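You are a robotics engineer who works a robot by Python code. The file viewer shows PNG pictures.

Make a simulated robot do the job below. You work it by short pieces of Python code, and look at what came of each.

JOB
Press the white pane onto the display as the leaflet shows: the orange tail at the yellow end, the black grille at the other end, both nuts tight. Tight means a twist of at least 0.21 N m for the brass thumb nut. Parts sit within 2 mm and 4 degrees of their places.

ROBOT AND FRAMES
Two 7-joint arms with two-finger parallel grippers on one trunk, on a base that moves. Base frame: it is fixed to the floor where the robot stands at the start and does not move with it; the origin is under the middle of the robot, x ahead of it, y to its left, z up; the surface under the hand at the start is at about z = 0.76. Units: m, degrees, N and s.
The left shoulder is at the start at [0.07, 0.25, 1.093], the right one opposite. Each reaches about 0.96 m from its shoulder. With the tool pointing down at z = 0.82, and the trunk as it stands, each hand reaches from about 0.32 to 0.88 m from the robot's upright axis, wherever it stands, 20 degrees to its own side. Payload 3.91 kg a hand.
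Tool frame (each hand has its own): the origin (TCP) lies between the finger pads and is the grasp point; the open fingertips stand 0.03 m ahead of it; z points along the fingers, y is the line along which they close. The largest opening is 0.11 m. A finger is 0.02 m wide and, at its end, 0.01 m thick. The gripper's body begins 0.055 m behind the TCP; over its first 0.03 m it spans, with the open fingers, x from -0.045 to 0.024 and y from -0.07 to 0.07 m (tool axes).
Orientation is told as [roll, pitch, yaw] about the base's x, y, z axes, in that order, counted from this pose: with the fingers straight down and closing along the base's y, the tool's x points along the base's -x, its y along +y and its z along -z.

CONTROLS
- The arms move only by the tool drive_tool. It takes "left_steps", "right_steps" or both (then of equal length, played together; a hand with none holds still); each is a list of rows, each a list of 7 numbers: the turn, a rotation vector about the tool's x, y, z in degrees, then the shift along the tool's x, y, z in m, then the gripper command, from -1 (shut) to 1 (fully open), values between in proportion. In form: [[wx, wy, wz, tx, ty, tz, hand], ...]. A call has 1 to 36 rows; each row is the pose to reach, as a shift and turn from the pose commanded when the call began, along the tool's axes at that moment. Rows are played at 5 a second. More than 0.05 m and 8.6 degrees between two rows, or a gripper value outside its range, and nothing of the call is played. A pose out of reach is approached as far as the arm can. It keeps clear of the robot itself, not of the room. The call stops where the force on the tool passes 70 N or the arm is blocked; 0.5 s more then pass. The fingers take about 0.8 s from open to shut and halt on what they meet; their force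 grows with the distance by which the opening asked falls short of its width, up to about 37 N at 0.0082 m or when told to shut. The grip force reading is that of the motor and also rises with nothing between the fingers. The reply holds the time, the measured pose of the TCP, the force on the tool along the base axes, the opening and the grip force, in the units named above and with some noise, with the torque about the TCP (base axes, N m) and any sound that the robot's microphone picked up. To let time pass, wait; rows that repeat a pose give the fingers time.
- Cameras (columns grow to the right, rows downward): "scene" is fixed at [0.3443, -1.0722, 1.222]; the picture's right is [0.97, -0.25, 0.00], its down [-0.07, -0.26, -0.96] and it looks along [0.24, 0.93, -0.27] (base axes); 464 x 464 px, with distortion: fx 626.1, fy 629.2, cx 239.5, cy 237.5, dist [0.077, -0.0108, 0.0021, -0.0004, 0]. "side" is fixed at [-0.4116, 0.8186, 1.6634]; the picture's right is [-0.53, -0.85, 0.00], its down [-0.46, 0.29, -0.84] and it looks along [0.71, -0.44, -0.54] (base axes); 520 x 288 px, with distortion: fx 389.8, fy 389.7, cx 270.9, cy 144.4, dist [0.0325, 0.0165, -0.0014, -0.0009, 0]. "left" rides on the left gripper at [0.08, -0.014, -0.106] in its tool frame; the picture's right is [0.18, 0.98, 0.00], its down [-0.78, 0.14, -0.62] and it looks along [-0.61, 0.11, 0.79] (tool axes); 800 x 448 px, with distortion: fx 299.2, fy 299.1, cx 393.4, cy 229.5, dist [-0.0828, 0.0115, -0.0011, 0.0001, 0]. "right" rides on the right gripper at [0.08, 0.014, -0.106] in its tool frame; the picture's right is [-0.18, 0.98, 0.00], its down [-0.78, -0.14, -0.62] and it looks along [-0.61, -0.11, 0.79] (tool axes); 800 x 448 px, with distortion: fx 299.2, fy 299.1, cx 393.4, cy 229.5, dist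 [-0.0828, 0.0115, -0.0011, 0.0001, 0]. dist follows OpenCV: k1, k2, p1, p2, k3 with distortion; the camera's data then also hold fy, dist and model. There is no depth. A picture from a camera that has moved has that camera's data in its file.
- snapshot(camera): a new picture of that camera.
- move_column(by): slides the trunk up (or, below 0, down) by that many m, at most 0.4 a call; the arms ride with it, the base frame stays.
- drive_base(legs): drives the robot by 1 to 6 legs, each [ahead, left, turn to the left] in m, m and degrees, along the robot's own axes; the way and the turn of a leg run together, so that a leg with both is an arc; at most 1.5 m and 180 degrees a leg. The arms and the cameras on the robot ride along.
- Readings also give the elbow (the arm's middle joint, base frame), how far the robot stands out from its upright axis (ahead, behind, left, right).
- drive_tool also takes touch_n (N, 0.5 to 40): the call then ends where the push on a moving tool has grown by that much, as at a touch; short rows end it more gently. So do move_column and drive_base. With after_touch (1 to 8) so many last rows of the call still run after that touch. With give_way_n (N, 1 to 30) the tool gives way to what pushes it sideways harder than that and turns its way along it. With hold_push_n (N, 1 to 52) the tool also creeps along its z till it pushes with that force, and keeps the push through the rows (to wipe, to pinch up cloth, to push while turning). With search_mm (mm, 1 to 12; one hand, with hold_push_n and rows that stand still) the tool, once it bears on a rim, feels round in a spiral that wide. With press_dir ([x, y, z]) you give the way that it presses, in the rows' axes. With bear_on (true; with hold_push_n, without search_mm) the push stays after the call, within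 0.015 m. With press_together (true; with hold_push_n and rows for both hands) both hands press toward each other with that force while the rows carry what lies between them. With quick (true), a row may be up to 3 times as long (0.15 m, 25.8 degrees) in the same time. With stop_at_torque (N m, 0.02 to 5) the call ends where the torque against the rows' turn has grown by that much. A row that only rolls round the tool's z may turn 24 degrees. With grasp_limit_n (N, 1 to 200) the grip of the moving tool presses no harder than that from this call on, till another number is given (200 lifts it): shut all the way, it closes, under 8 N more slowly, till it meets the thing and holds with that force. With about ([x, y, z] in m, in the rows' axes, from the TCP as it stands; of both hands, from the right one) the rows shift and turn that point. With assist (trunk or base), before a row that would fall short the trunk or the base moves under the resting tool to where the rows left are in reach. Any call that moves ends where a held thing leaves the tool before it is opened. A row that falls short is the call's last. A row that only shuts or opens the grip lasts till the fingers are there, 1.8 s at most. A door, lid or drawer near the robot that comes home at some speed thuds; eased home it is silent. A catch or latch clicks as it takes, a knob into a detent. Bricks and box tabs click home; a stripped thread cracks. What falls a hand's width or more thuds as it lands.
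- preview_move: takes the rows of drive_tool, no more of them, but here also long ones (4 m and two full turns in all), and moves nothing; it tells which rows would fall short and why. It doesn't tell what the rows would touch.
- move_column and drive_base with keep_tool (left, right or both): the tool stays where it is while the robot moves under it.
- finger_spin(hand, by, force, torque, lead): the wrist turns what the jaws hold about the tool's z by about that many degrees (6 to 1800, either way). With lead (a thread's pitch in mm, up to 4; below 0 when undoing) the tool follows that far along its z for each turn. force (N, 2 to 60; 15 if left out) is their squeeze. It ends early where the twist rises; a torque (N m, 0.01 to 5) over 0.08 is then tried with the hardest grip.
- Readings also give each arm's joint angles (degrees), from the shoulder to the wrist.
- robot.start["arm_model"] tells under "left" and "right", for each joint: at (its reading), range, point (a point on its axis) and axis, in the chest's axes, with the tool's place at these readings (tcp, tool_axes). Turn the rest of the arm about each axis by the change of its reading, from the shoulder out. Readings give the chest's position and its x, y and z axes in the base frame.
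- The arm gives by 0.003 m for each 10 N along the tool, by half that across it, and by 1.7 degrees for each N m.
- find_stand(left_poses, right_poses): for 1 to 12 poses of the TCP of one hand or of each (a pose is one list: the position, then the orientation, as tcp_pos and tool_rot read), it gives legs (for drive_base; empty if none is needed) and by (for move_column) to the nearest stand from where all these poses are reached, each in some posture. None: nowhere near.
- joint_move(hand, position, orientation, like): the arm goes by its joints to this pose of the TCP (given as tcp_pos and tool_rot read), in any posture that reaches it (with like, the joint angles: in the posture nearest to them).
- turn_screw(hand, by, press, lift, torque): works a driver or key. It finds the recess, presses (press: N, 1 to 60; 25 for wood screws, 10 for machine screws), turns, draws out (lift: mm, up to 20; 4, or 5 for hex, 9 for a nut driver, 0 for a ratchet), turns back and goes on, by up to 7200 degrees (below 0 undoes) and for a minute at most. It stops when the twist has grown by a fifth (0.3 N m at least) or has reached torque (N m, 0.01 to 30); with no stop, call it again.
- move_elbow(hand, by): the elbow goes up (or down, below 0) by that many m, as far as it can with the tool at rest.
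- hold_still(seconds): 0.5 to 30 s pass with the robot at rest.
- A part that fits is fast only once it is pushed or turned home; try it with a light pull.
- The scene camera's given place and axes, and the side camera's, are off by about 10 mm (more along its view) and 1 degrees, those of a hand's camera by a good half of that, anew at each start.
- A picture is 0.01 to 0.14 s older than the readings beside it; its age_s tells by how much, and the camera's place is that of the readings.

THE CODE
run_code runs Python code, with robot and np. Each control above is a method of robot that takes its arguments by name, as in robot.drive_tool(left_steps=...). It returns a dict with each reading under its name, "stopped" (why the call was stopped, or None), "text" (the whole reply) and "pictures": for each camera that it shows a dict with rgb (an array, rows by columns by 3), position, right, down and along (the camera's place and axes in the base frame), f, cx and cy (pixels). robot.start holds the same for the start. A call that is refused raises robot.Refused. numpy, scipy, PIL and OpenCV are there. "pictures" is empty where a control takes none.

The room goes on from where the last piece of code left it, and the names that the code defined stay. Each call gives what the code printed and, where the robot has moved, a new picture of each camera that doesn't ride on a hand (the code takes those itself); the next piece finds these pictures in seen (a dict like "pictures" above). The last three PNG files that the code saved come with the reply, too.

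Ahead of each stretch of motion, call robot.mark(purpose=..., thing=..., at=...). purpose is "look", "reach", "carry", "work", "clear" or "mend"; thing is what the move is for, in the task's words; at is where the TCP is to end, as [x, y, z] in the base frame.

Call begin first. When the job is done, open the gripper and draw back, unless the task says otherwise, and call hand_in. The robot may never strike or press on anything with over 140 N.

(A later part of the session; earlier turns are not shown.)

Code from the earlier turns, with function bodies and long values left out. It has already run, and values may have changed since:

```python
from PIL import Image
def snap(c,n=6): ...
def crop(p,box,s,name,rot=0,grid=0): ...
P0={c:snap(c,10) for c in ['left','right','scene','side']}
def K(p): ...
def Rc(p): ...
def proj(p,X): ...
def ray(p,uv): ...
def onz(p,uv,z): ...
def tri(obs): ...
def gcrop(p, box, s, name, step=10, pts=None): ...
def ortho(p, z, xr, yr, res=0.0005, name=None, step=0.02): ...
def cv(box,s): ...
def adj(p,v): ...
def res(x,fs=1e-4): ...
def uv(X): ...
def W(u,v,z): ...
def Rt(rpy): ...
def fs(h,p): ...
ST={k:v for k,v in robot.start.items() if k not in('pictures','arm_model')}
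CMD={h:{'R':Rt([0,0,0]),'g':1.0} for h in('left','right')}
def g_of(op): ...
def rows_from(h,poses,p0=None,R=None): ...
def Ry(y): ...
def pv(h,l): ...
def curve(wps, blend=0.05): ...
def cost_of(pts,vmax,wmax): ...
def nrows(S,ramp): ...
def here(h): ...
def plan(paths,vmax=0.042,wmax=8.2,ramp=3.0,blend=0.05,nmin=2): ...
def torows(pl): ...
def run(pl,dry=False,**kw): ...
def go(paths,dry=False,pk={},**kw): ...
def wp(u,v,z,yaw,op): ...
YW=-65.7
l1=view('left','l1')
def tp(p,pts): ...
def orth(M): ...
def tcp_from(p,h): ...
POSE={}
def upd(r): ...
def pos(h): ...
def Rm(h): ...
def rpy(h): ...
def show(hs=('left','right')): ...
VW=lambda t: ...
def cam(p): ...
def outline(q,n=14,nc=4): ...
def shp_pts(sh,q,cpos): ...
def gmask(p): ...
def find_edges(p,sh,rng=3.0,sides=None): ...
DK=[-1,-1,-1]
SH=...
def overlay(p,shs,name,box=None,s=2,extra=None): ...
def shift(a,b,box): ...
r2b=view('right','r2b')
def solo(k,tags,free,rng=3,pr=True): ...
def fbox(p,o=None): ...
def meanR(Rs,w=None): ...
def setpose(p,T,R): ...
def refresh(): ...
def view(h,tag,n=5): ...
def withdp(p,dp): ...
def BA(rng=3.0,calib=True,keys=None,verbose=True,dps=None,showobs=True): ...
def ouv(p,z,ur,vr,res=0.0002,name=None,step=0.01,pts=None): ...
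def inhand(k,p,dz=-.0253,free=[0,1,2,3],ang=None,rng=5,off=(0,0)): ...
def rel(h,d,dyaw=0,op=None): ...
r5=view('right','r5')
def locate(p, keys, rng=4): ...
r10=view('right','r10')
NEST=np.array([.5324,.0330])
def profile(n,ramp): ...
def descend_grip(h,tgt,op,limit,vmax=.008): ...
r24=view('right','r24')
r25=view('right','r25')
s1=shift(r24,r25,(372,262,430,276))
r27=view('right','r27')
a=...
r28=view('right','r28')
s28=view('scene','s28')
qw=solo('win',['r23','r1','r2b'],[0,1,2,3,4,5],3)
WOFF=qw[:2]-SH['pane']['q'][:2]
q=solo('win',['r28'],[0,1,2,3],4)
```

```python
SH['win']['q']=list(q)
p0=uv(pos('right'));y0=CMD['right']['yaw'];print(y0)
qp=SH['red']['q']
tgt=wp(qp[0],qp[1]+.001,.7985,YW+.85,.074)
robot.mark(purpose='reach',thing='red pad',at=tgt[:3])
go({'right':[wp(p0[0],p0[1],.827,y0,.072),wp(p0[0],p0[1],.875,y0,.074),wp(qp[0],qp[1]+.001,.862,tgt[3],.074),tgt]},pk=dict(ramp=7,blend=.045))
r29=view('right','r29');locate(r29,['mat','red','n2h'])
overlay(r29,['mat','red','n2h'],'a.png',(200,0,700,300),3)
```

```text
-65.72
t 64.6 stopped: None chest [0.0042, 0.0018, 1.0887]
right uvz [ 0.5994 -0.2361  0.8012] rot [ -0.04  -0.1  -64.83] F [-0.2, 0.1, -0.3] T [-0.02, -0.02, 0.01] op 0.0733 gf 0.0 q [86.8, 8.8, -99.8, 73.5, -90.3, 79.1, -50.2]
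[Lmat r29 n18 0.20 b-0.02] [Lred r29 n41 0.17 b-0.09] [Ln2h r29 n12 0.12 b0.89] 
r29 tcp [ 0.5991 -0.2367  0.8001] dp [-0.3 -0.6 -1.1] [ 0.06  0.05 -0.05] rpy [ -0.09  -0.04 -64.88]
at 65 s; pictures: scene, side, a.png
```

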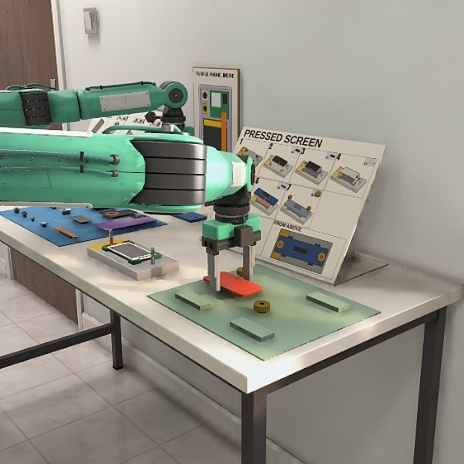

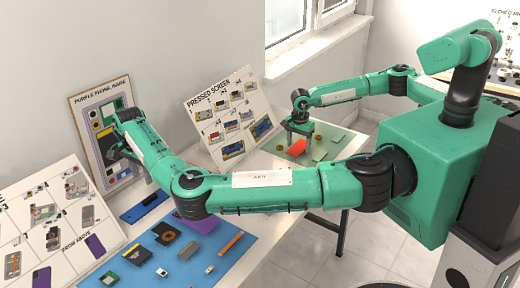

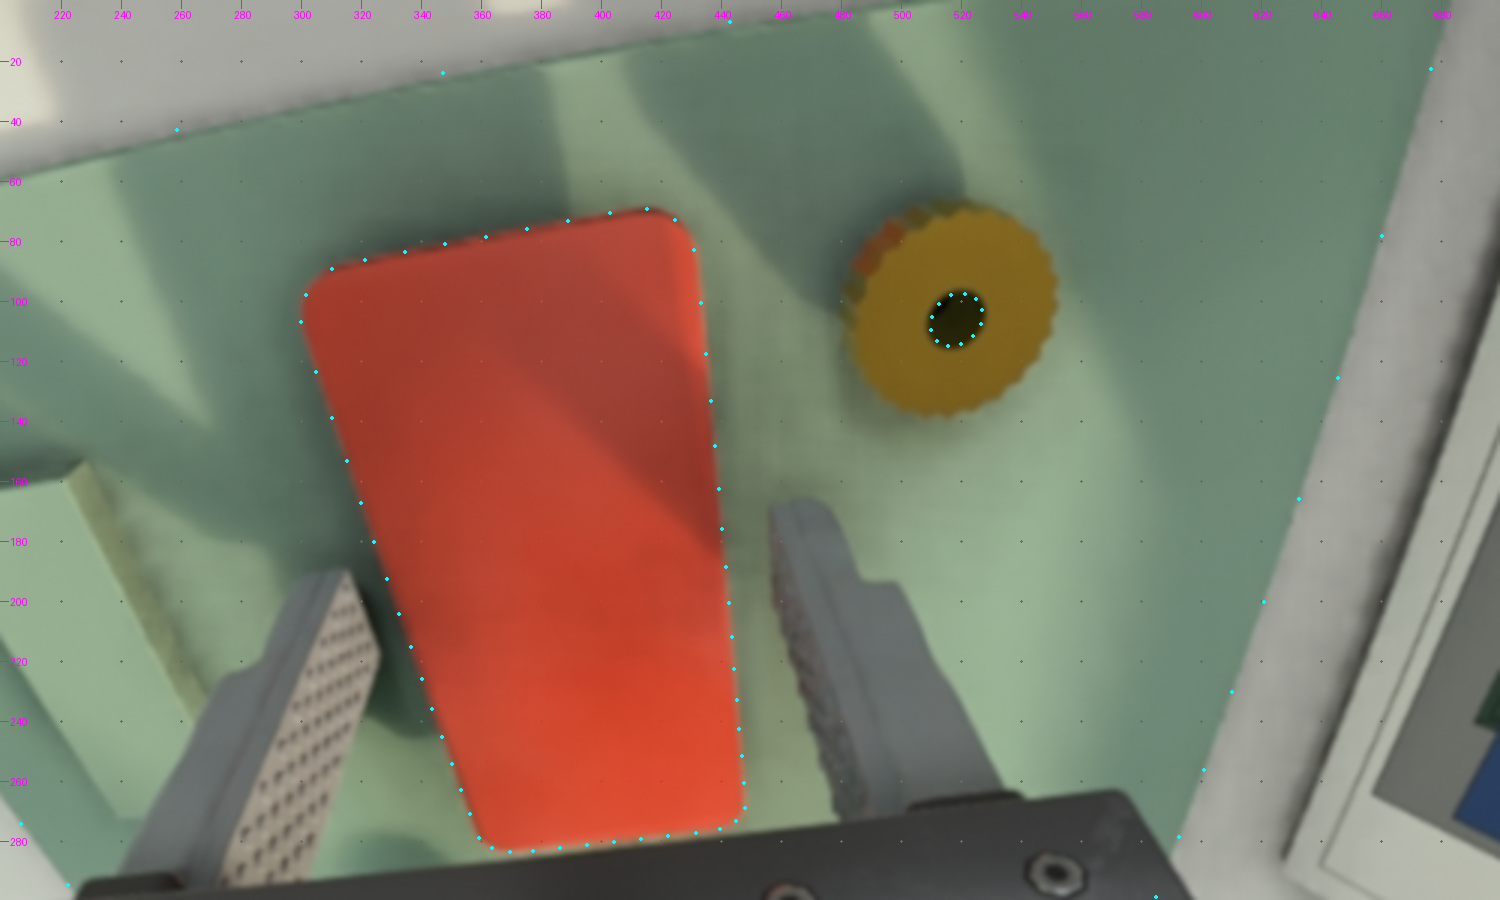

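```python
run({'right':np.array([rel('right',[0,-.001,-.0016]),rel('right',[0,-.0015,-.0024]),rel('right',[0,-.0015,-.0024],0,0)])},grasp_limit_n=13)
r30=view('right','r30');locate(r30,['mat','n2h'])
q=inhand('red',r30,-.023,ang=.85,off=(0,-.0005))
off=q[:3]-uv(r30['T'])
if off[2]>-.0242 and .056<ST['right_opening']<.059:
    robot.mark(purpose='carry',thing='red pad',at=list(W(*NEST,.816)))
    p0=uv(pos('right'));y0=CMD['right']['yaw'];N2=NEST-off[:2]-[.0006,.0003];y1=y0-q[3]+.04
    paths={'right':[wp(p0[0],p0[1],.868,y0,0),wp(*N2,.874,y1,0),wp(*N2,.8225,y1,0)]}
    pl=plan(paths,ramp=8,blend=.03,vmax=.032)
    pl['right']=np.vstack([[rel('right',[0,0,.002])],pl['right']])
    run(pl)
    r31=view('right','r31');locate(r31,['yel'])
    q=inhand('red',r31,off[2],off=off[:2]);print('err',(q[:2]-NEST)*1000)
    overlay(r31,['yel'],'a.png',(200,0,600,300),3.6,outline(q)[0])
```

```text
t 66.5 stopped: None chest [0.0041, 0.0019, 1.0887]
right uvz [ 0.5999 -0.2387  0.798 ] rot [  0.09  -0.07 -64.75] F [-1.4, 0.8, 0.8] T [0.04, -0.03, 0.0] op 0.0575 gf 10.7 q [86.6, 8.8, -99.9, 73.5, -90.6, 78.9, -50.3]
[Lmat r30 n18 0.19 b-0.10] [Ln2h r30 n12 0.18 b0.88] 
r30 tcp [ 0.5995 -0.2377  0.7972] dp [-0.5  0.9 -0.8] [ 0.02  0.02 -0.15] rpy [  0.07  -0.05 -64.9 ]
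[_ r30 n26 0.12 b-0.09] 
_ [ 0.5995 -0.2379  0.7753  0.7554  0.0582  0.1222  0.008   0.0039] sd [0.09 0.14 0.46 0.1 ]
in hand [  0.04  -0.18 -21.93] ang 0.76
t 70.2 stopped: None chest [0.005, 0.003, 1.0894]
right uvz [0.5314 0.0332 0.8207] rot [  0.06   0.15 -65.71] F [0.5, -0.4, -0.1] T [0.01, 0.01, -0.03] op 0.0572 gf 10.4 q [88.4, -16.2, -99.9, 74.0, -89.2, 80.2, -24.0]
[Lyel r31 n19 0.07 b-0.20] 
r31 tcp [0.5316 0.0329 0.8213] dp [ 0.2 -0.3  0.6] [ 0.02 -0.   -0.01] rpy [  0.06   0.17 -65.72]
[_ r31 n25 0.20 b-0.10] 
_ [ 0.5317  0.0327  0.7995 -0.1191  0.0582  0.1222  0.008   0.0039] sd [0.1  0.15 0.48 0.1 ]
in hand [  0.07  -0.18 -21.84] ang -0.12
err [-0.7091 -0.2797]
at 70 s; pictures: scene, side, a.png
```

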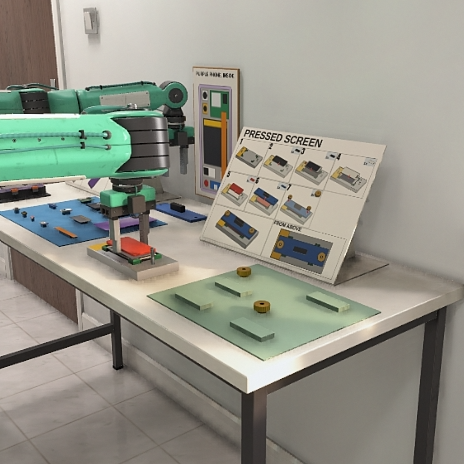

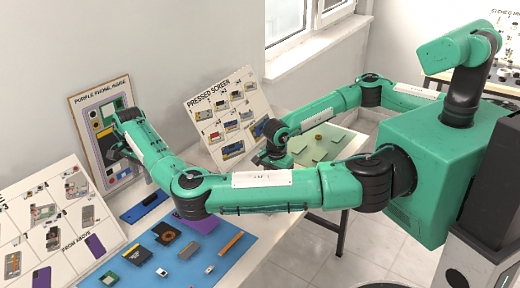

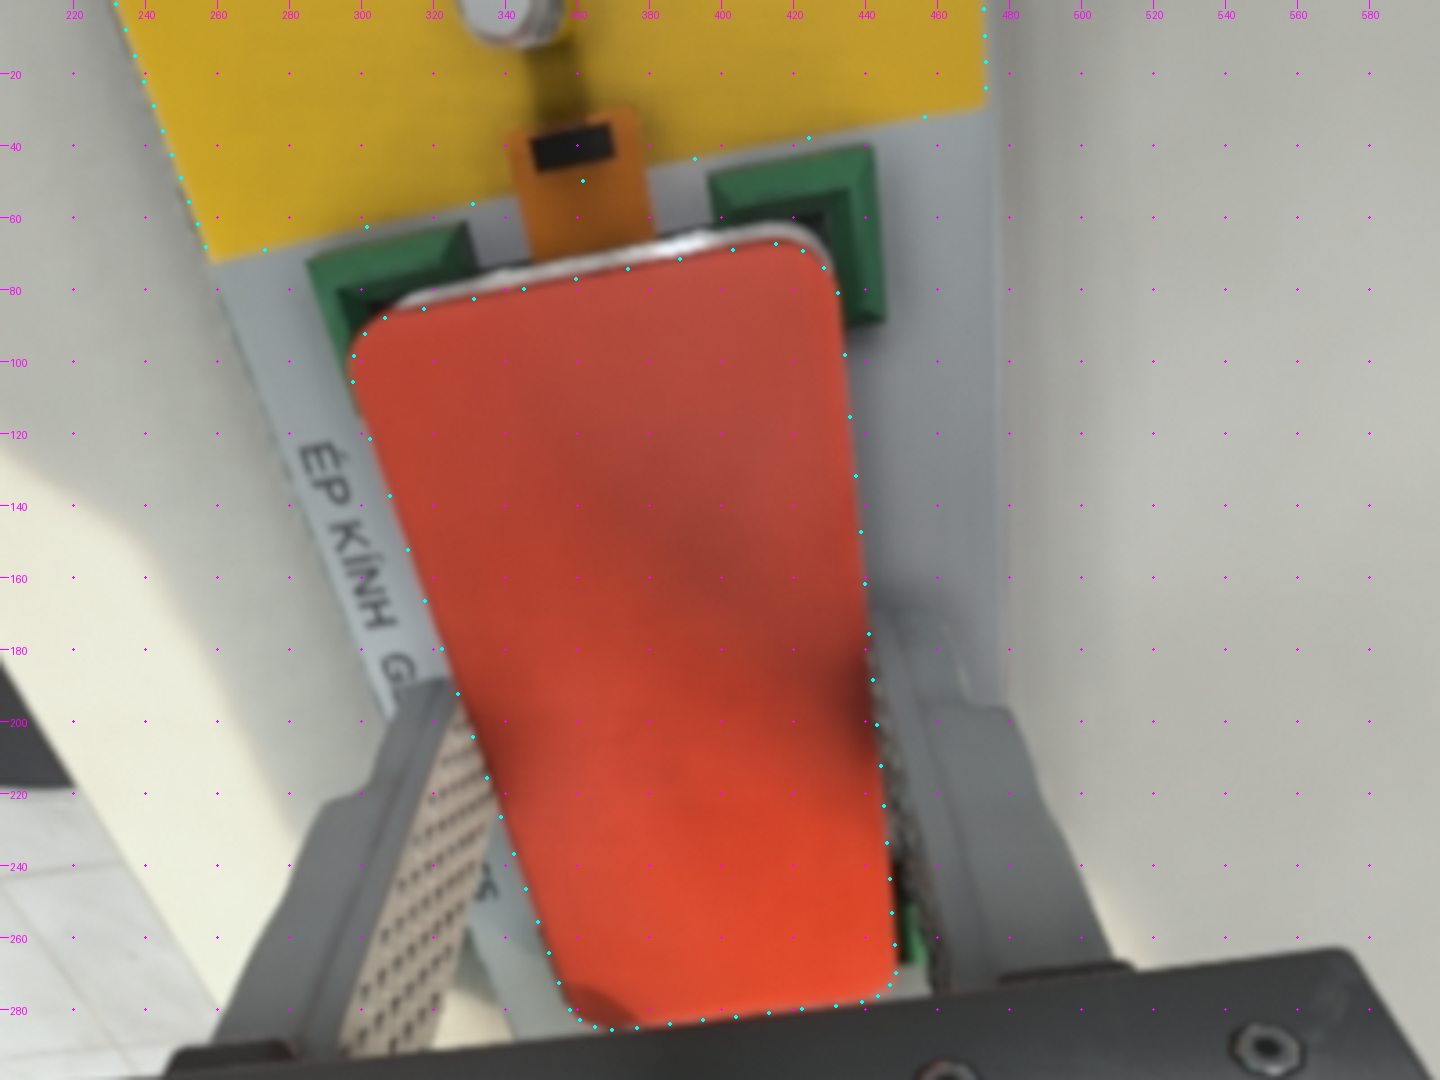

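```python
a=np.array([rel('right',[.0006*f,.0002*f,-z],.12*f) for f,z in[(.7,.001),(1,.003),(1,.0044),(1,.005)]])
run({'right':a},touch_n=3)
r32=view('right','r32');locate(r32,['yel'])
q=inhand('red',r32,off[2],off=off[:2]);e=(q[:2]-NEST)*1000;print('err',e)
if np.abs(e).max()<.65:
    run({'right':np.array([rel('right',[0,0,-.0003],0,.064)])})
    r33=view('right','r33');locate(r33,['yel']);s33=view('scene','s33')
    SH['redJ']=dict(SH['red'],q=[*NEST,.791,0,*SH['red']['q'][4:]],views=[])
    q=solo('redJ',['r33'],[0,1,2,3],4);print('err',(q[:2]-NEST)*1000);SH['redJ']['q']=list(q)
    overlay(r33,['yel','redJ'],'a.png',(200,0,600,300),3.6)
    overlay(s33,['redJ'],'b.png',(80,210,190,290),12)
```

```text
t 71.4 stopped: None chest [0.005, 0.0031, 1.0894]
right uvz [0.5329 0.0311 0.8166] rot [  0.08   0.11 -65.69] F [0.6, 0.1, -0.3] T [-0.01, -0.01, -0.01] op 0.0572 gf 10.4 q [88.0, -16.2, -100.2, 73.9, -89.5, 79.9, -24.1]
[Lyel r32 n19 0.03 b0.04] 
r32 tcp [0.532  0.0323 0.8168] dp [-0.9  1.2  0.2] [ 0.03  0.02 -0.  ] rpy [  0.06   0.14 -65.69]
[_ r32 n24 0.12 b-0.07] 
_ [ 0.5321  0.0321  0.7949 -0.0092  0.0582  0.1222  0.008   0.0039] sd [0.1  0.15 0.48 0.11]
in hand [  0.1   -0.24 -21.93] ang -0.01
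err [-0.2911 -0.9131]
at 71 s; pictures: scene, side
```

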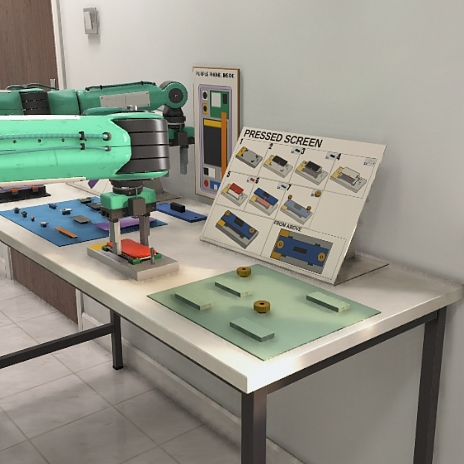

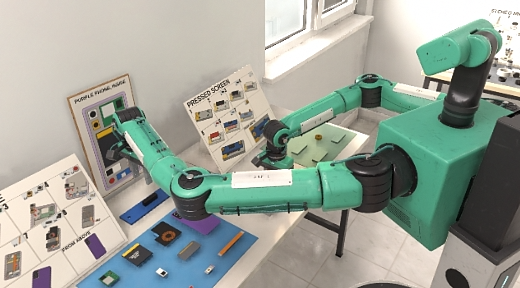

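```python
run({'right':np.array([rel('right',[0.0001,.0009,-.0004]),rel('right',[0.0001,.0009,-.0007]),rel('right',[0.0001,.0009,-.0007],0,.064)])})
r33=view('right','r33');locate(r33,['yel']);s33=view('scene','s33')
SH['redJ']=dict(SH['red'],q=[*NEST,.791,0,*SH['red']['q'][4:]],views=[])
q=solo('redJ',['r33'],[0,1,2,3],4);print('err',(q[:2]-NEST)*1000);SH['redJ']['q']=list(q)
overlay(r33,['yel','redJ'],'a.png',(200,0,600,300),3.6)
overlay(s33,['redJ'],'b.png',(80,210,190,290),12)
l4=view('left','l4')
overlay(l4,['plate'],'c.png',(300,0,520,260),5)
```

```text
t 72.3 stopped: None chest [0.005, 0.0031, 1.0894]
right uvz [0.5328 0.0339 0.8157] rot [ -0.03   0.18 -65.67] F [0.9, -0.1, 0.4] T [-0.02, 0.0, 0.0] op 0.0642 gf 0.1 q [87.9, -16.4, -100.2, 73.5, -89.4, 79.9, -24.2]
[Lyel r33 n21 0.06 b-0.08] 
r33 tcp [0.5325 0.0336 0.816 ] dp [-0.3 -0.4  0.3] [0.   0.01 0.  ] rpy [ -0.04   0.19 -65.67]
[_ r33 n28 0.29 b-0.15] 
_ [0.5328 0.0331 0.791  0.0442 0.0582 0.1222 0.008  0.0039] sd [0.09 0.16 0.53 0.09]
err [0.389  0.1219]
at 72 s; pictures: scene, side, a.png, b.png, c.png
```

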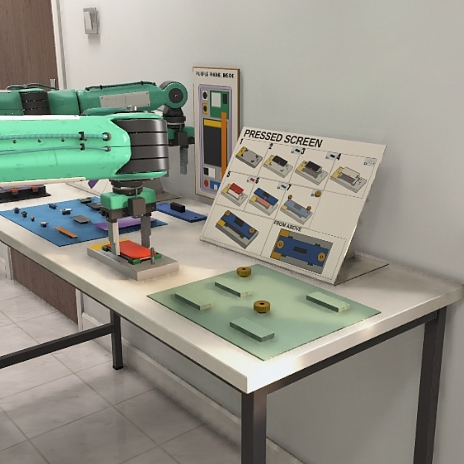

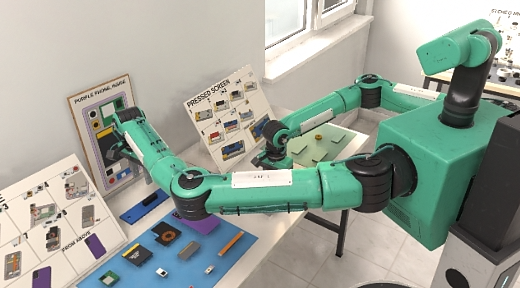

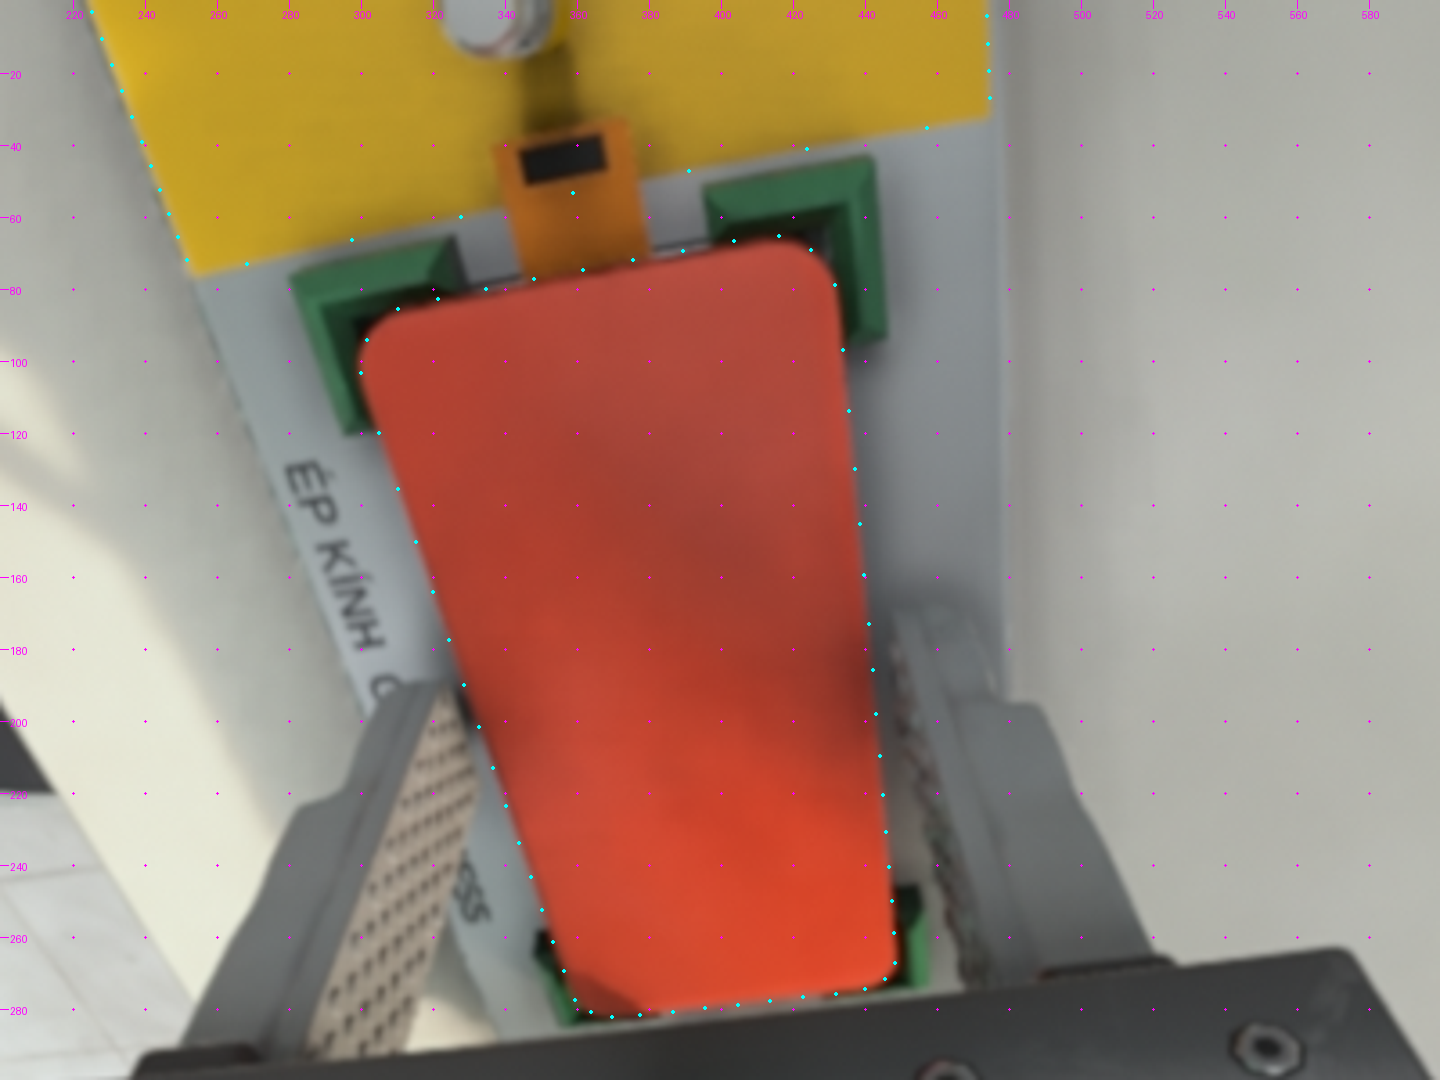

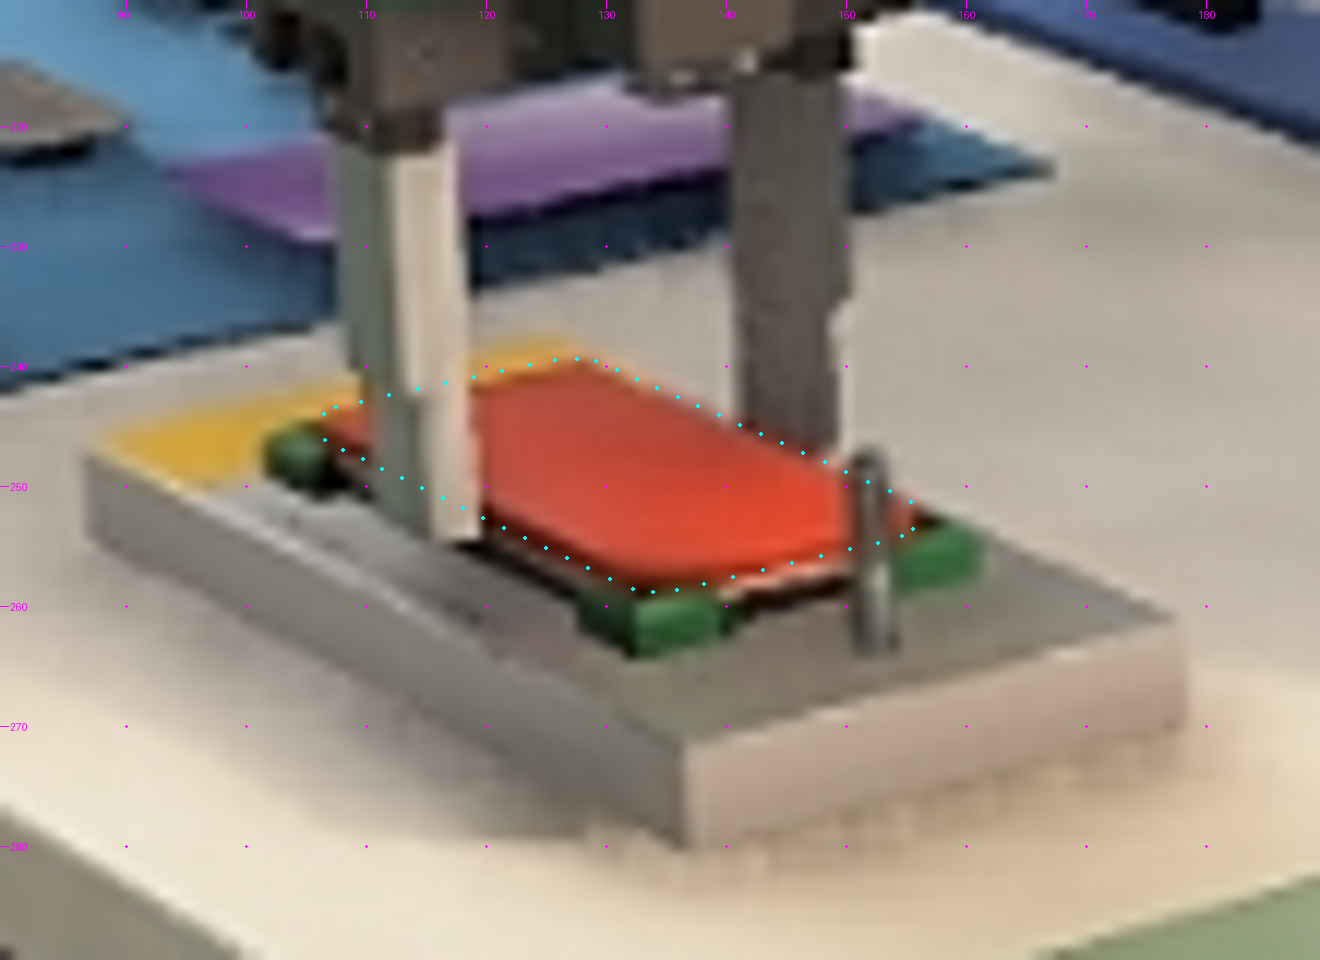

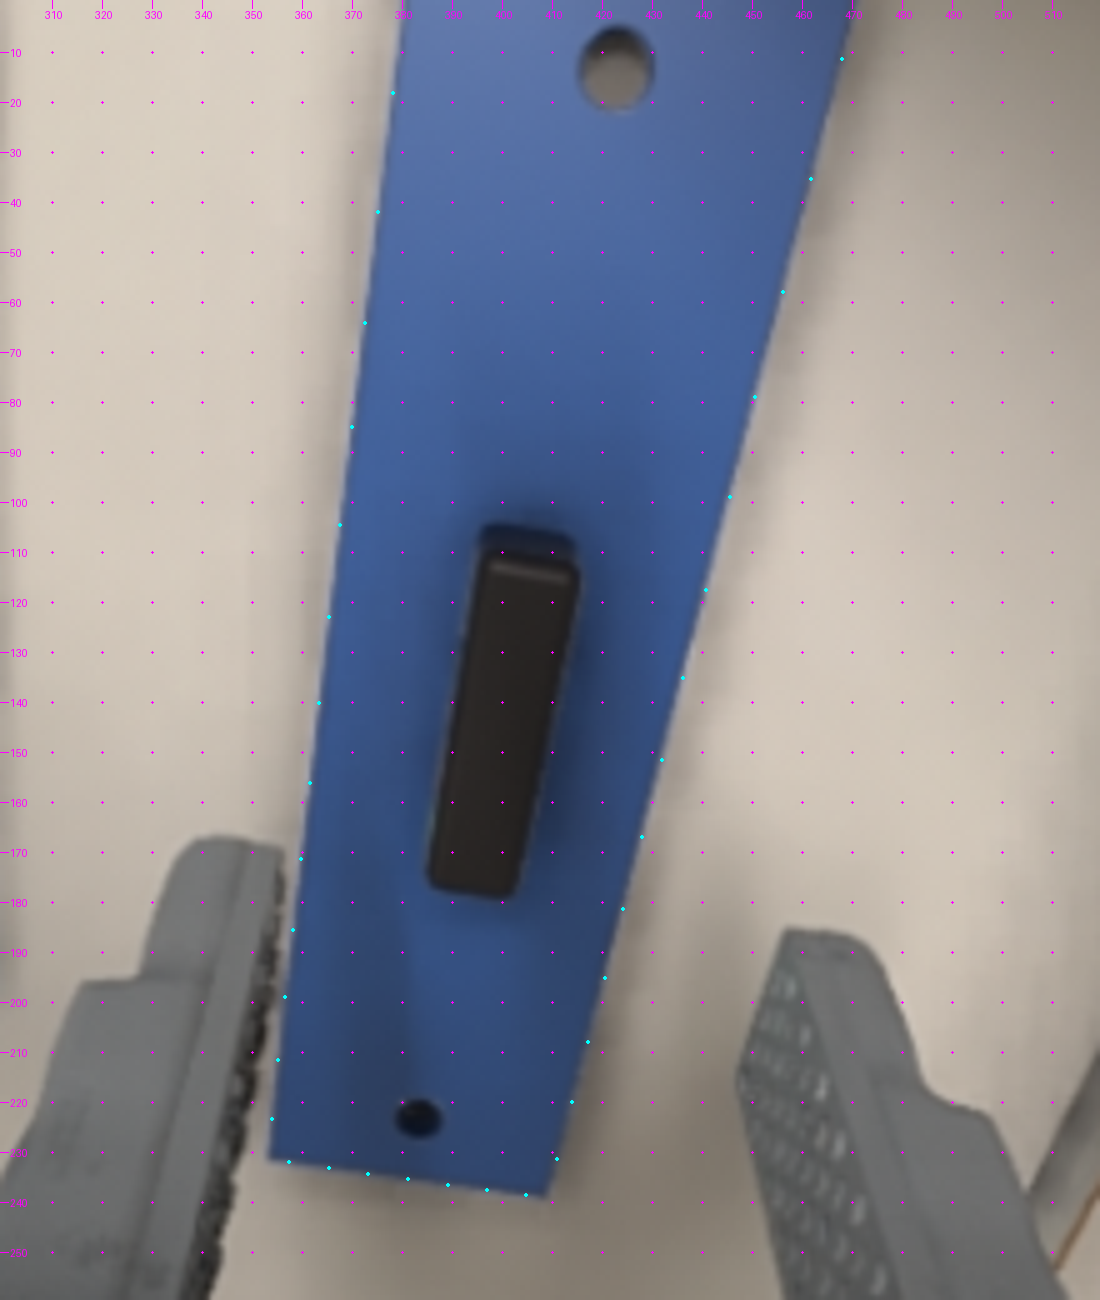

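```python
SH['hpC']=dict(q=[.8496,.404,.7658,0,.0096,0,0,0],circ=1,nc=4,free=[0,1,2,4],col=[.5,0,-1],thr=4,views=['l1','left0'],prior={2:(.7656,.0005)})
SH['hmC']=dict(q=[.8496,.227,.7658,0,.0096,0,0,0],circ=1,nc=4,free=[0,1,2,4],col=DK,thr=4,views=['l1','scene0'],prior={2:(.7656,.0005)})
SH['n2h']['views']+=['r29'];SH['red']['views']+=['r29'];SH['mat']['views']+=['r29','r23'];SH['n1h']['views']+=['r23'];SH['pane']['views']+=['r23']
old=np.array(SH['yel']['q'])
BA(2.5,verbose=False);BA(2,showobs=False)
print('yel shift',np.array(SH['yel']['q'])-old)
def cyl(u,v,z0,z1,d,n=24):
    th=np.linspace(0,2*np.pi,n,endpoint=False)
    return np.vstack([[W(u+d/2*np.cos(t),v+d/2*np.sin(t),z) for t in th] for z in(z0,z1)])
st=np.vstack([cyl(.5324,.1215,.7793,.8165,.008),cyl(.5325,-.0555,.7793,.8165,.008)])
def tile(items,name,s=10):
    ims=[]
    for p,box,pts,ss in items:
        gcrop(p,box,ss,'/tmp/t.png',10,None if pts is None else proj(cam(p),pts)); ims.append(Image.open('/tmp/t.png').copy())
    o=Image.new('RGB',(sum(i.width for i in ims),max(i.height for i in ims)));x=0
    for i in ims: o.paste(i,(x,0));x+=i.width
    o.save(name)
tile([(r5,(310,0,365,40),st,10),(r10,(405,220,435,270),st,12),(P0['scene'],(143,240,163,270),st,18),(l1,(70,255,110,295),st,10)],'a.png')
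n=SH['n1h']['q'];nut=np.vstack([cyl(n[0],n[1],n[2],n[2]-.011,.030,30),cyl(n[0],n[1],.7605,.7605,.016,20)])
tile([(r2b,(105,110,190,185),nut,9),(P0['scene'],(248,295,276,318),nut,25)],'b.png')
hd=np.vstack([outline([.8496,.3157,z,0,.016,.056,.001,0])[0] for z in(.7656,.7836)])
tile([(P0['scene'],(160,195,195,220),hd,16),(l1,(375,95,425,190),hd,7),(P0['left'],(565,205,625,240),hd,10)],'c.png')
```

```text
mat [ 0.5951 -0.3249  0.761  -0.0259  0.2851  0.335   0.      0.    ] sd [0.21 0.25 0.45 0.05 0.3  0.36]
black [ 0.6878 -0.4074  0.7739  0.0306  0.0579  0.1217  0.0072  0.0034] sd [0.24 0.3  0.5  0.07 0.21 0.34 0.24 0.43]
red [ 0.599  -0.2386  0.7755  0.7708  0.0581  0.1224  0.0076  0.0037] sd [0.19 0.23 0.44 0.07 0.2  0.23 0.23 0.32]
dark [ 0.5029 -0.2463  0.7736  0.0614  0.0516  0.1006  0.      0.    ] sd [0.2  0.23 0.43 0.08 0.18 0.23]
pane [ 0.503  -0.4077  0.7721  0.0763  0.0582  0.1223  0.0076  0.0005] sd [0.23 0.27 0.46 0.07 0.17 0.2  0.18 0.16]
n1h [ 0.5715 -0.3565  0.7771  0.      0.0081  0.      0.      0.    ] sd [0.22 0.24 0.44 0.11]
n2h [ 0.6637 -0.1974  0.777   0.      0.0082  0.      0.      0.    ] sd [0.24 0.25 0.45 0.18]
plate [ 0.8495  0.3156  0.7661 -0.0057  0.0581  0.2089  0.      0.0065] sd [0.4  0.5  0.68 0.09 0.42 1.15 1.  ]
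yel [0.5324 0.1215 0.7794 0.0413 0.0999 0.0396 0.     0.    ] sd [0.25 0.27 0.47 0.07 0.25 0.31]
blackJ [0.5322 0.0331 0.7821 0.0276 0.0579 0.1216 0.0073 0.003 ] sd [0.31 0.31 0.54 0.13]
hpC [0.8493 0.4036 0.7665 0.     0.0097 0.     0.     0.    ] sd [0.43 0.51 0.39 0.27]
hmC [0.8496 0.2255 0.7646 0.     0.0089 0.     0.     0.    ] sd [0.4  0.52 0.39 0.49]
l1 tcp [0.8495 0.3251 0.8994] dp [ 0.   0.3 -0.1] [ 0.02 -0.02  0.03] rpy [ -0.08   0.06 -65.61]
r29 tcp [ 0.5991 -0.2366  0.8004] dp [-0.3 -0.5 -0.8] [ 0.03 -0.   -0.01] rpy [ -0.04  -0.07 -64.84]
right0 tcp [ 0.4602 -0.3278  1.1267] dp [-0.1  0.1  0.3] [ 0.01 -0.03 -0.02] rpy [ 0.01  0.08 -0.01]
r2b tcp [ 0.6867 -0.4053  0.7986] dp [-0.5 -0.3  0. ] [-0.05  0.02  0.03] rpy [ -0.34  -0.07 -65.68]
r9 tcp [0.5321 0.0339 0.8107] dp [ 0.3 -0.4  0.1] [-0.   -0.    0.01] rpy [ -0.     0.08 -65.79]
r10 tcp [0.5329 0.0192 0.869 ] dp [-0.2  0.2  0.3] [ 0.02  0.02 -0.01] rpy [ -0.13   0.07 -75.53]
left0 tcp [0.5986 0.0686 1.031 ] dp [ 0.2 -0.2  0. ] [-0.01 -0.01 -0.06] rpy [-0.03  0.11  0.05]
r3 tcp [ 0.6883 -0.4068  0.7999] dp [0.5 1.1 0.6] [ 0.03 -0.04 -0.05] rpy [ -0.2   -0.1  -65.76]
r1 tcp [ 0.6863 -0.4078  0.8674] dp [-0.1 -0.7 -0.2] [ 0.04 -0.01 -0.05] rpy [ -0.05  -0.05 -65.77]
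r4 tcp [0.528  0.0324 0.8479] dp [0.2 0.1 0.2] [ 0.01 -0.01 -0.01] rpy [  0.06   0.   -65.72]
l3 tcp [0.8497 0.325  0.8994] dp [-0.  0. -0.] [-0.01  0.01 -0.01] rpy [ -0.11   0.02 -65.66]
r11 tcp [ 0.5009 -0.243   0.8184] dp [-0.3  0.1  0.2] [ 0.03 -0.    0.11] rpy [  0.2   -0.14 114.66]
r23 tcp [ 0.5029 -0.4095  0.7972] dp [ 0.4  0.5 -0.2] [0.   0.07 0.01] rpy [  0.01   0.04 -65.48]
r5 tcp [0.534  0.0351 0.8196] dp [-0.2 -0.2 -0.3] [-0.01  0.    0.01] rpy [  0.     0.03 -65.7 ]
left [-0.0034 -0.0007  0.001 ] [ 0.1305 -0.7908  0.1858] sd [0.0002 0.0003 0.0005] [0.0819 0.0672 0.059 ]
right [ 0.0043 -0.0001 -0.0042] [ 0.3121 -0.1877 -0.7211] sd [0.0002 0.0002 0.0004] [0.0468 0.049  0.0469]
scene [ 0.0061  0.0051 -0.0059] [-1.3072  1.0878  0.1615] sd [0.0011 0.0012 0.0016] [0.0463 0.0499 0.0479]
side [-0.0035 -0.0127  0.0052] [-1.187   0.2618 -0.6613] sd [0.0048 0.004  0.0028] [0.1454 0.1698 0.1399]
FG [0.0094 0.0009 0.03  ]
yel shift [-0.     -0.      0.      0.0039  0.      0.      0.      0.    ]
at 72 s; pictures: b.png, t.png, c.png
```

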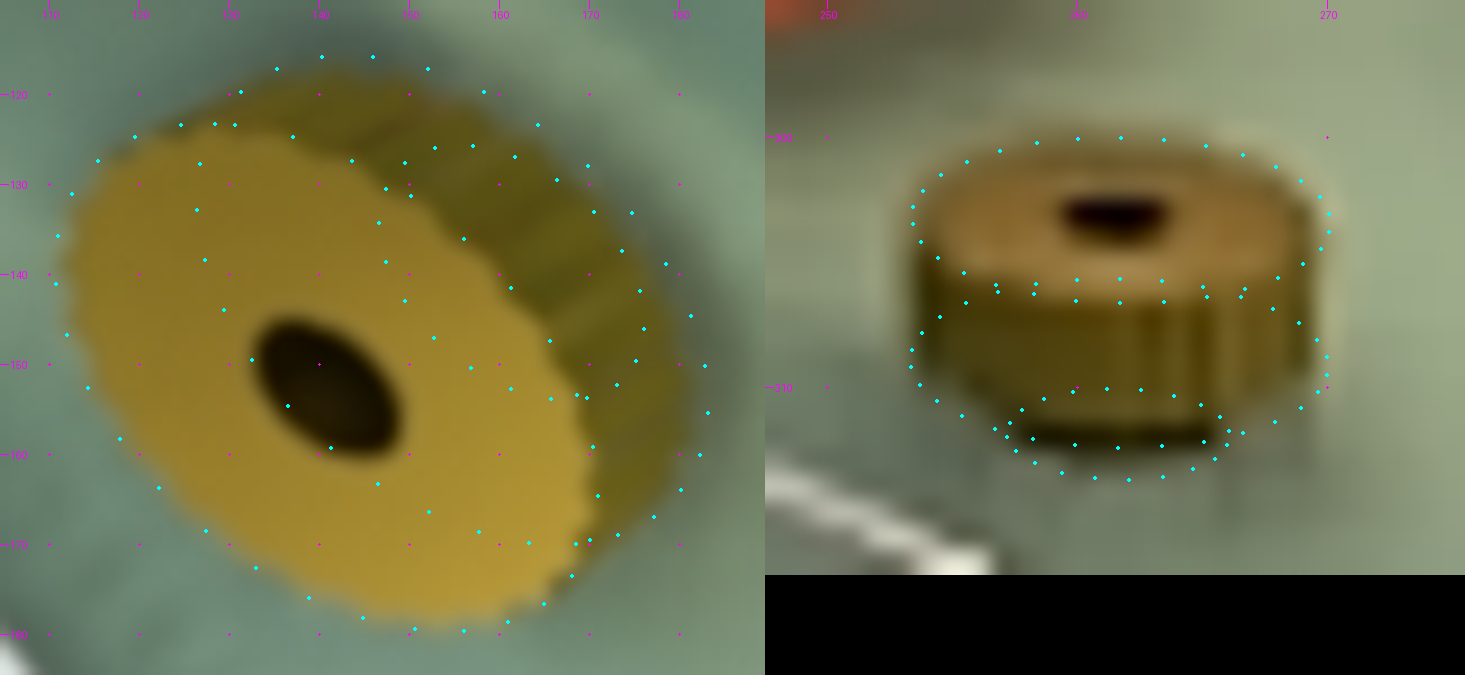

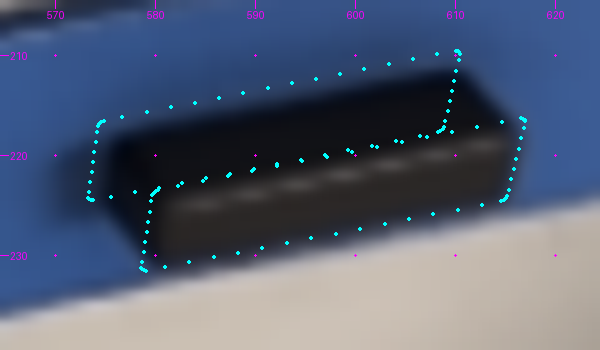

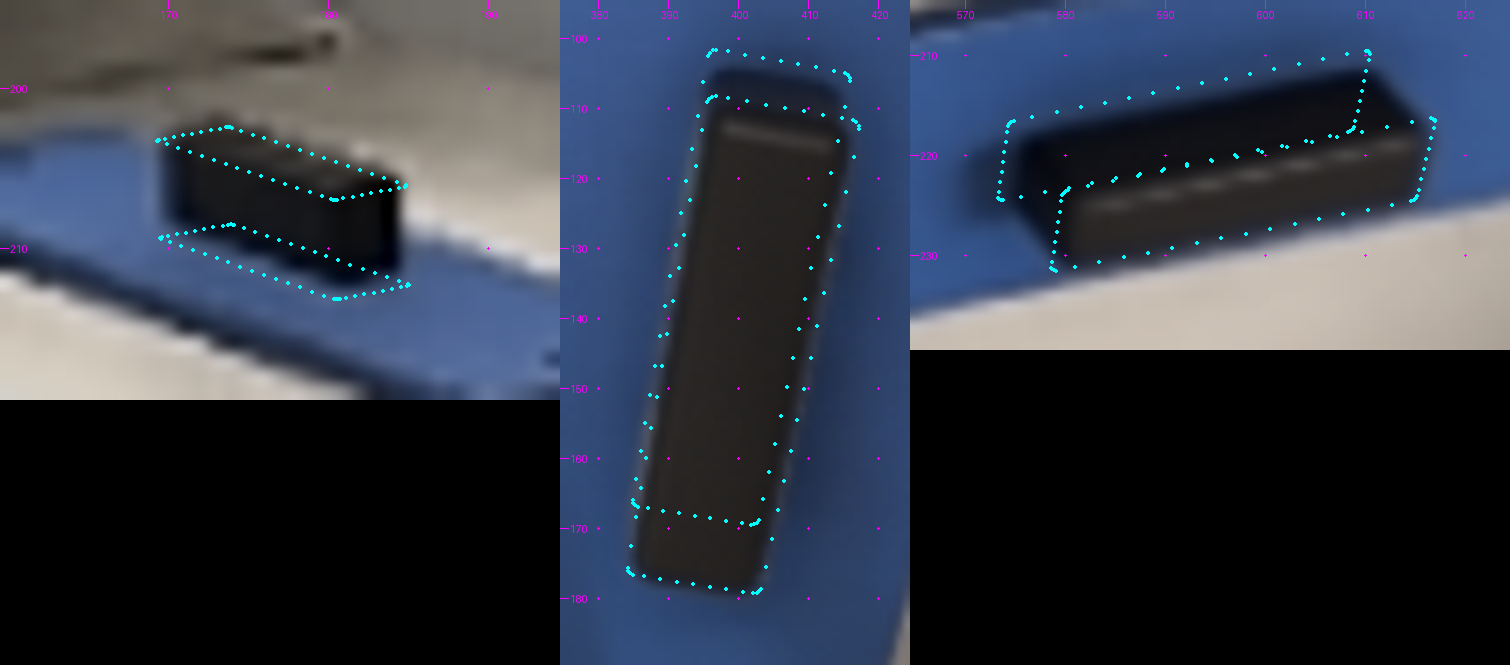

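View /workdir/runs/start0/a.png

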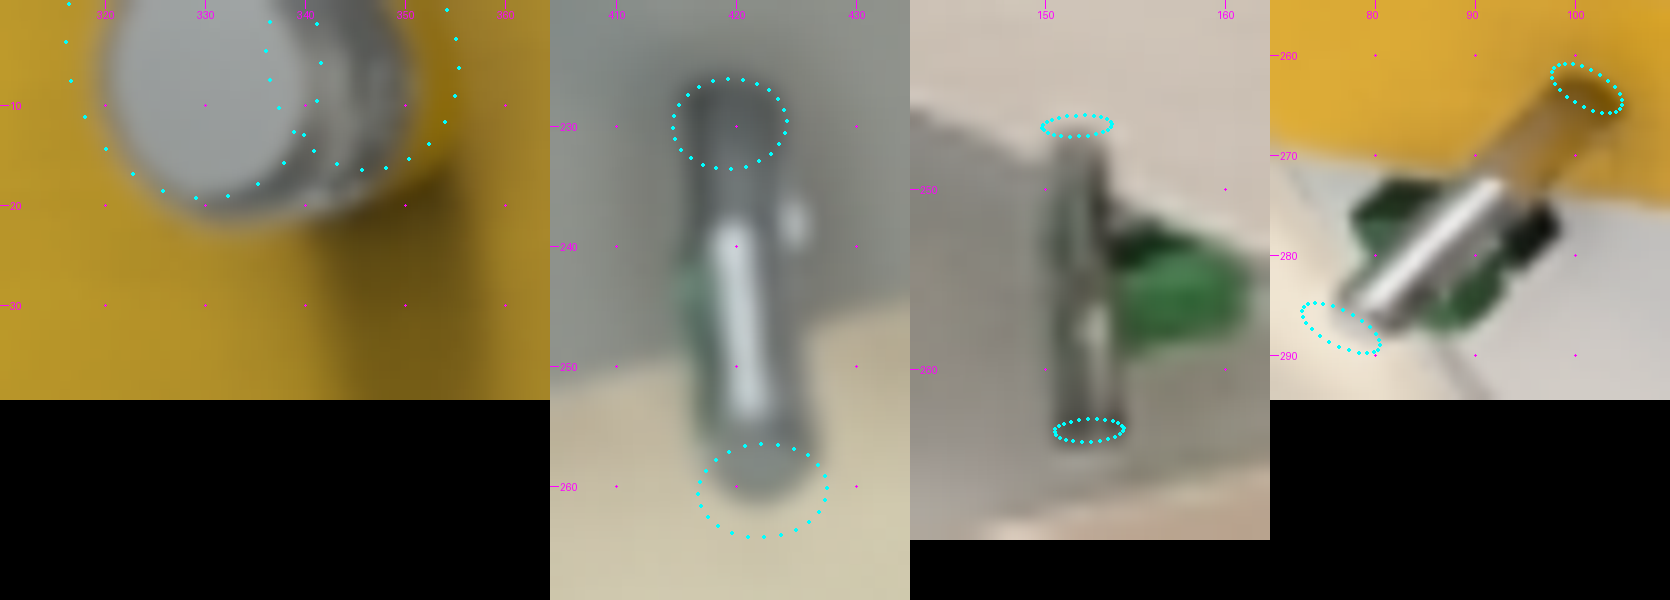

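```python
def tile(items,name):
    import io
    ims=[]
    for p,box,pts,ss in items:
        gcrop(p,box,ss,'/tmp/t.bmp',10,None if pts is None else proj(cam(p),pts)); ims.append(Image.open('/tmp/t.bmp').copy())
    o=Image.new('RGB',(sum(i.width for i in ims),max(i.height for i in ims)));x=0
    for i in ims: o.paste(i,(x,0));x+=i.width
    o.save(name)
POSE['right']=(r33['T'],r33['RT']);POSE['left']=(l1['T'],l1['RT'])
p0=uv(pos('right'));y0=CMD['right']['yaw'];n2=SH['n2h']['q']
paths={'right':[wp(p0[0],p0[1],.83,y0,.068),wp(p0[0],p0[1],.878,y0,.066),wp(n2[0],n2[1],.86,YW,.048),wp(n2[0],n2[1],.7965,YW,.046)],
       'left':[wp(.8494,.3275,.8005,YW-.05,.032)]}
robot.mark(purpose='reach',thing='blue plate',at=paths['left'][-1][:3])
go(paths,pk=dict(ramp=7,blend=.04))
r34=view('right','r34');locate(r34,['mat','n2h'])
l5=view('left','l5')
SH['plate']['views'].append('l5');SH['hpC']['views'].append('l5');SH['hpC']['prior']={};SH['hmC']['views']=[]
BA(4,verbose=False);BA(2,showobs=False)
overlay(l5,['plate','hpC'],'a.png',(200,0,600,300),3.6)
overlay(r34,['mat','n2h'],'b.png',(280,120,500,290),5)
```

```text
t 75.5 stopped: None chest [0.0055, 0.0025, 1.0894]
right uvz [ 0.6626 -0.1968  0.7975] rot [  0.17  -0.17 -65.64] F [-0.7, -0.2, -0.7] T [0.02, -0.05, 0.03] op 0.0471 gf 0.0 q [85.4, -3.7, -99.3, 53.5, -88.8, 79.8, -56.9]
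left uvz [0.85   0.3288 0.8   ] rot [ -0.05   0.02 -65.7 ] F [-0.4, -0.6, 0.9] T [-0.02, -0.01, -0.02] op 0.0337 gf 0.0 q [71.2, 61.2, -73.1, 56.7, 82.3, -85.2, -71.3]
[Lmat r34 n17 0.10 b0.40] [Ln2h r34 n12 0.24 b-0.01] 
r34 tcp [ 0.6626 -0.1967  0.7966] dp [ 0.   0.1 -0.9] [-0.01 -0.07  0.  ] rpy [  0.24  -0.18 -65.64]
mat [ 0.5951 -0.3249  0.7609 -0.0264  0.2852  0.335   0.      0.    ] sd [0.21 0.27 0.55 0.05 0.3  0.36]
black [ 0.6878 -0.4074  0.7737  0.0358  0.0579  0.1218  0.0073  0.0033] sd [0.24 0.31 0.61 0.07 0.21 0.34 0.24 0.43]
red [ 0.599  -0.2386  0.7754  0.7764  0.0581  0.1224  0.0076  0.0037] sd [0.19 0.24 0.56 0.07 0.2  0.23 0.23 0.32]
dark [ 0.5029 -0.2463  0.7735  0.0583  0.0516  0.1006  0.      0.    ] sd [0.2  0.24 0.54 0.08 0.18 0.23]
pane [ 0.503  -0.4078  0.7719  0.0811  0.0583  0.1223  0.0075  0.0005] sd [0.23 0.28 0.55 0.07 0.17 0.2  0.18 0.16]
n1h [ 0.5715 -0.3566  0.7769  0.      0.0082  0.      0.      0.    ] sd [0.22 0.25 0.54 0.11]
n2h [ 0.6638 -0.1974  0.7768  0.      0.0082  0.      0.      0.    ] sd [0.24 0.26 0.57 0.18]
plate [ 0.8497  0.3159  0.7658 -0.0042  0.0582  0.2096  0.      0.0062] sd [0.34 0.49 0.92 0.08 0.38 1.16 0.99]
yel [0.5324 0.1216 0.7792 0.0405 0.0999 0.0397 0.     0.    ] sd [0.24 0.29 0.59 0.07 0.25 0.31]
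blackJ [0.5321 0.0331 0.7818 0.0285 0.0579 0.1216 0.0073 0.003 ] sd [0.31 0.33 0.66 0.13]
hpC [0.8495 0.404  0.7668 0.     0.0098 0.     0.     0.    ] sd [0.36 0.44 0.81 0.15]
l1 tcp [0.8497 0.3254 0.8995] dp [ 0.2  0.7 -0. ] [ 0.03 -0.01  0.01] rpy [ -0.09   0.07 -65.63]
r29 tcp [ 0.5991 -0.2366  0.8004] dp [-0.3 -0.5 -0.8] [ 0.02  0.   -0.01] rpy [ -0.04  -0.08 -64.84]
right0 tcp [ 0.4602 -0.3279  1.1267] dp [-0.1  0.1  0.3] [ 0.01 -0.04 -0.02] rpy [ 0.01  0.07 -0.02]
r2b tcp [ 0.6867 -0.4053  0.7986] dp [-0.4 -0.3  0. ] [-0.06  0.01  0.04] rpy [ -0.33  -0.08 -65.67]
r9 tcp [0.5321 0.034  0.8107] dp [ 0.3 -0.4  0.1] [-0.   -0.    0.01] rpy [ -0.     0.08 -65.79]
r10 tcp [0.5329 0.0193 0.8688] dp [-0.2  0.2  0.2] [ 0.03  0.02 -0.  ] rpy [ -0.13   0.08 -75.53]
left0 tcp [0.5985 0.0686 1.0311] dp [ 0.2 -0.2  0.2] [ 0.   -0.01 -0.07] rpy [-0.02  0.12  0.04]
l5 tcp [0.8499 0.3281 0.7999] dp [-0.1 -0.7 -0. ] [-0.03 -0.    0.06] rpy [ -0.05  -0.01 -65.64]
r3 tcp [ 0.6884 -0.4068  0.7999] dp [0.6 1.1 0.6] [ 0.03 -0.04 -0.06] rpy [ -0.2   -0.1  -65.77]
r1 tcp [ 0.6863 -0.4078  0.8674] dp [-0.1 -0.7 -0.2] [ 0.04 -0.01 -0.05] rpy [ -0.05  -0.05 -65.76]
r4 tcp [0.528  0.0325 0.8479] dp [0.2 0.1 0.1] [ 0.01 -0.01 -0.  ] rpy [  0.06   0.   -65.72]
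l3 tcp [0.8497 0.325  0.8994] dp [-0.1  0.1 -0. ] [ 0.    0.01 -0.03] rpy [ -0.12   0.04 -65.68]
r11 tcp [ 0.5009 -0.243   0.8184] dp [-0.3  0.1  0.2] [ 0.02 -0.01  0.1 ] rpy [  0.2   -0.13 114.65]
r23 tcp [ 0.5029 -0.4095  0.7972] dp [ 0.4  0.5 -0.2] [0.01 0.06 0.02] rpy [  0.01   0.04 -65.48]
r5 tcp [0.534  0.0352 0.8196] dp [-0.2 -0.1 -0.3] [-0.01  0.    0.01] rpy [  0.     0.03 -65.7 ]
left [-0.0035 -0.0007  0.001 ] [ 0.1311 -0.7586  0.1763] sd [0.0002 0.0003 0.0006] [0.0815 0.0672 0.0578]
right [ 0.0044 -0.0001 -0.0041] [ 0.3198 -0.1879 -0.7248] sd [0.0002 0.0003 0.0005] [0.0468 0.0489 0.0458]
scene [ 0.0061  0.005  -0.0061] [-1.3189  1.0856  0.1636] sd [0.0011 0.0013 0.0016] [0.0526 0.0501 0.0485]
side [-0.003  -0.013   0.0044] [-1.2026  0.2416 -0.661 ] sd [0.0048 0.004  0.0027] [0.1453 0.1697 0.14  ]
FG [0.0094 0.0009 0.03  ]
at 76 s; pictures: scene, side, a.png, b.png
```

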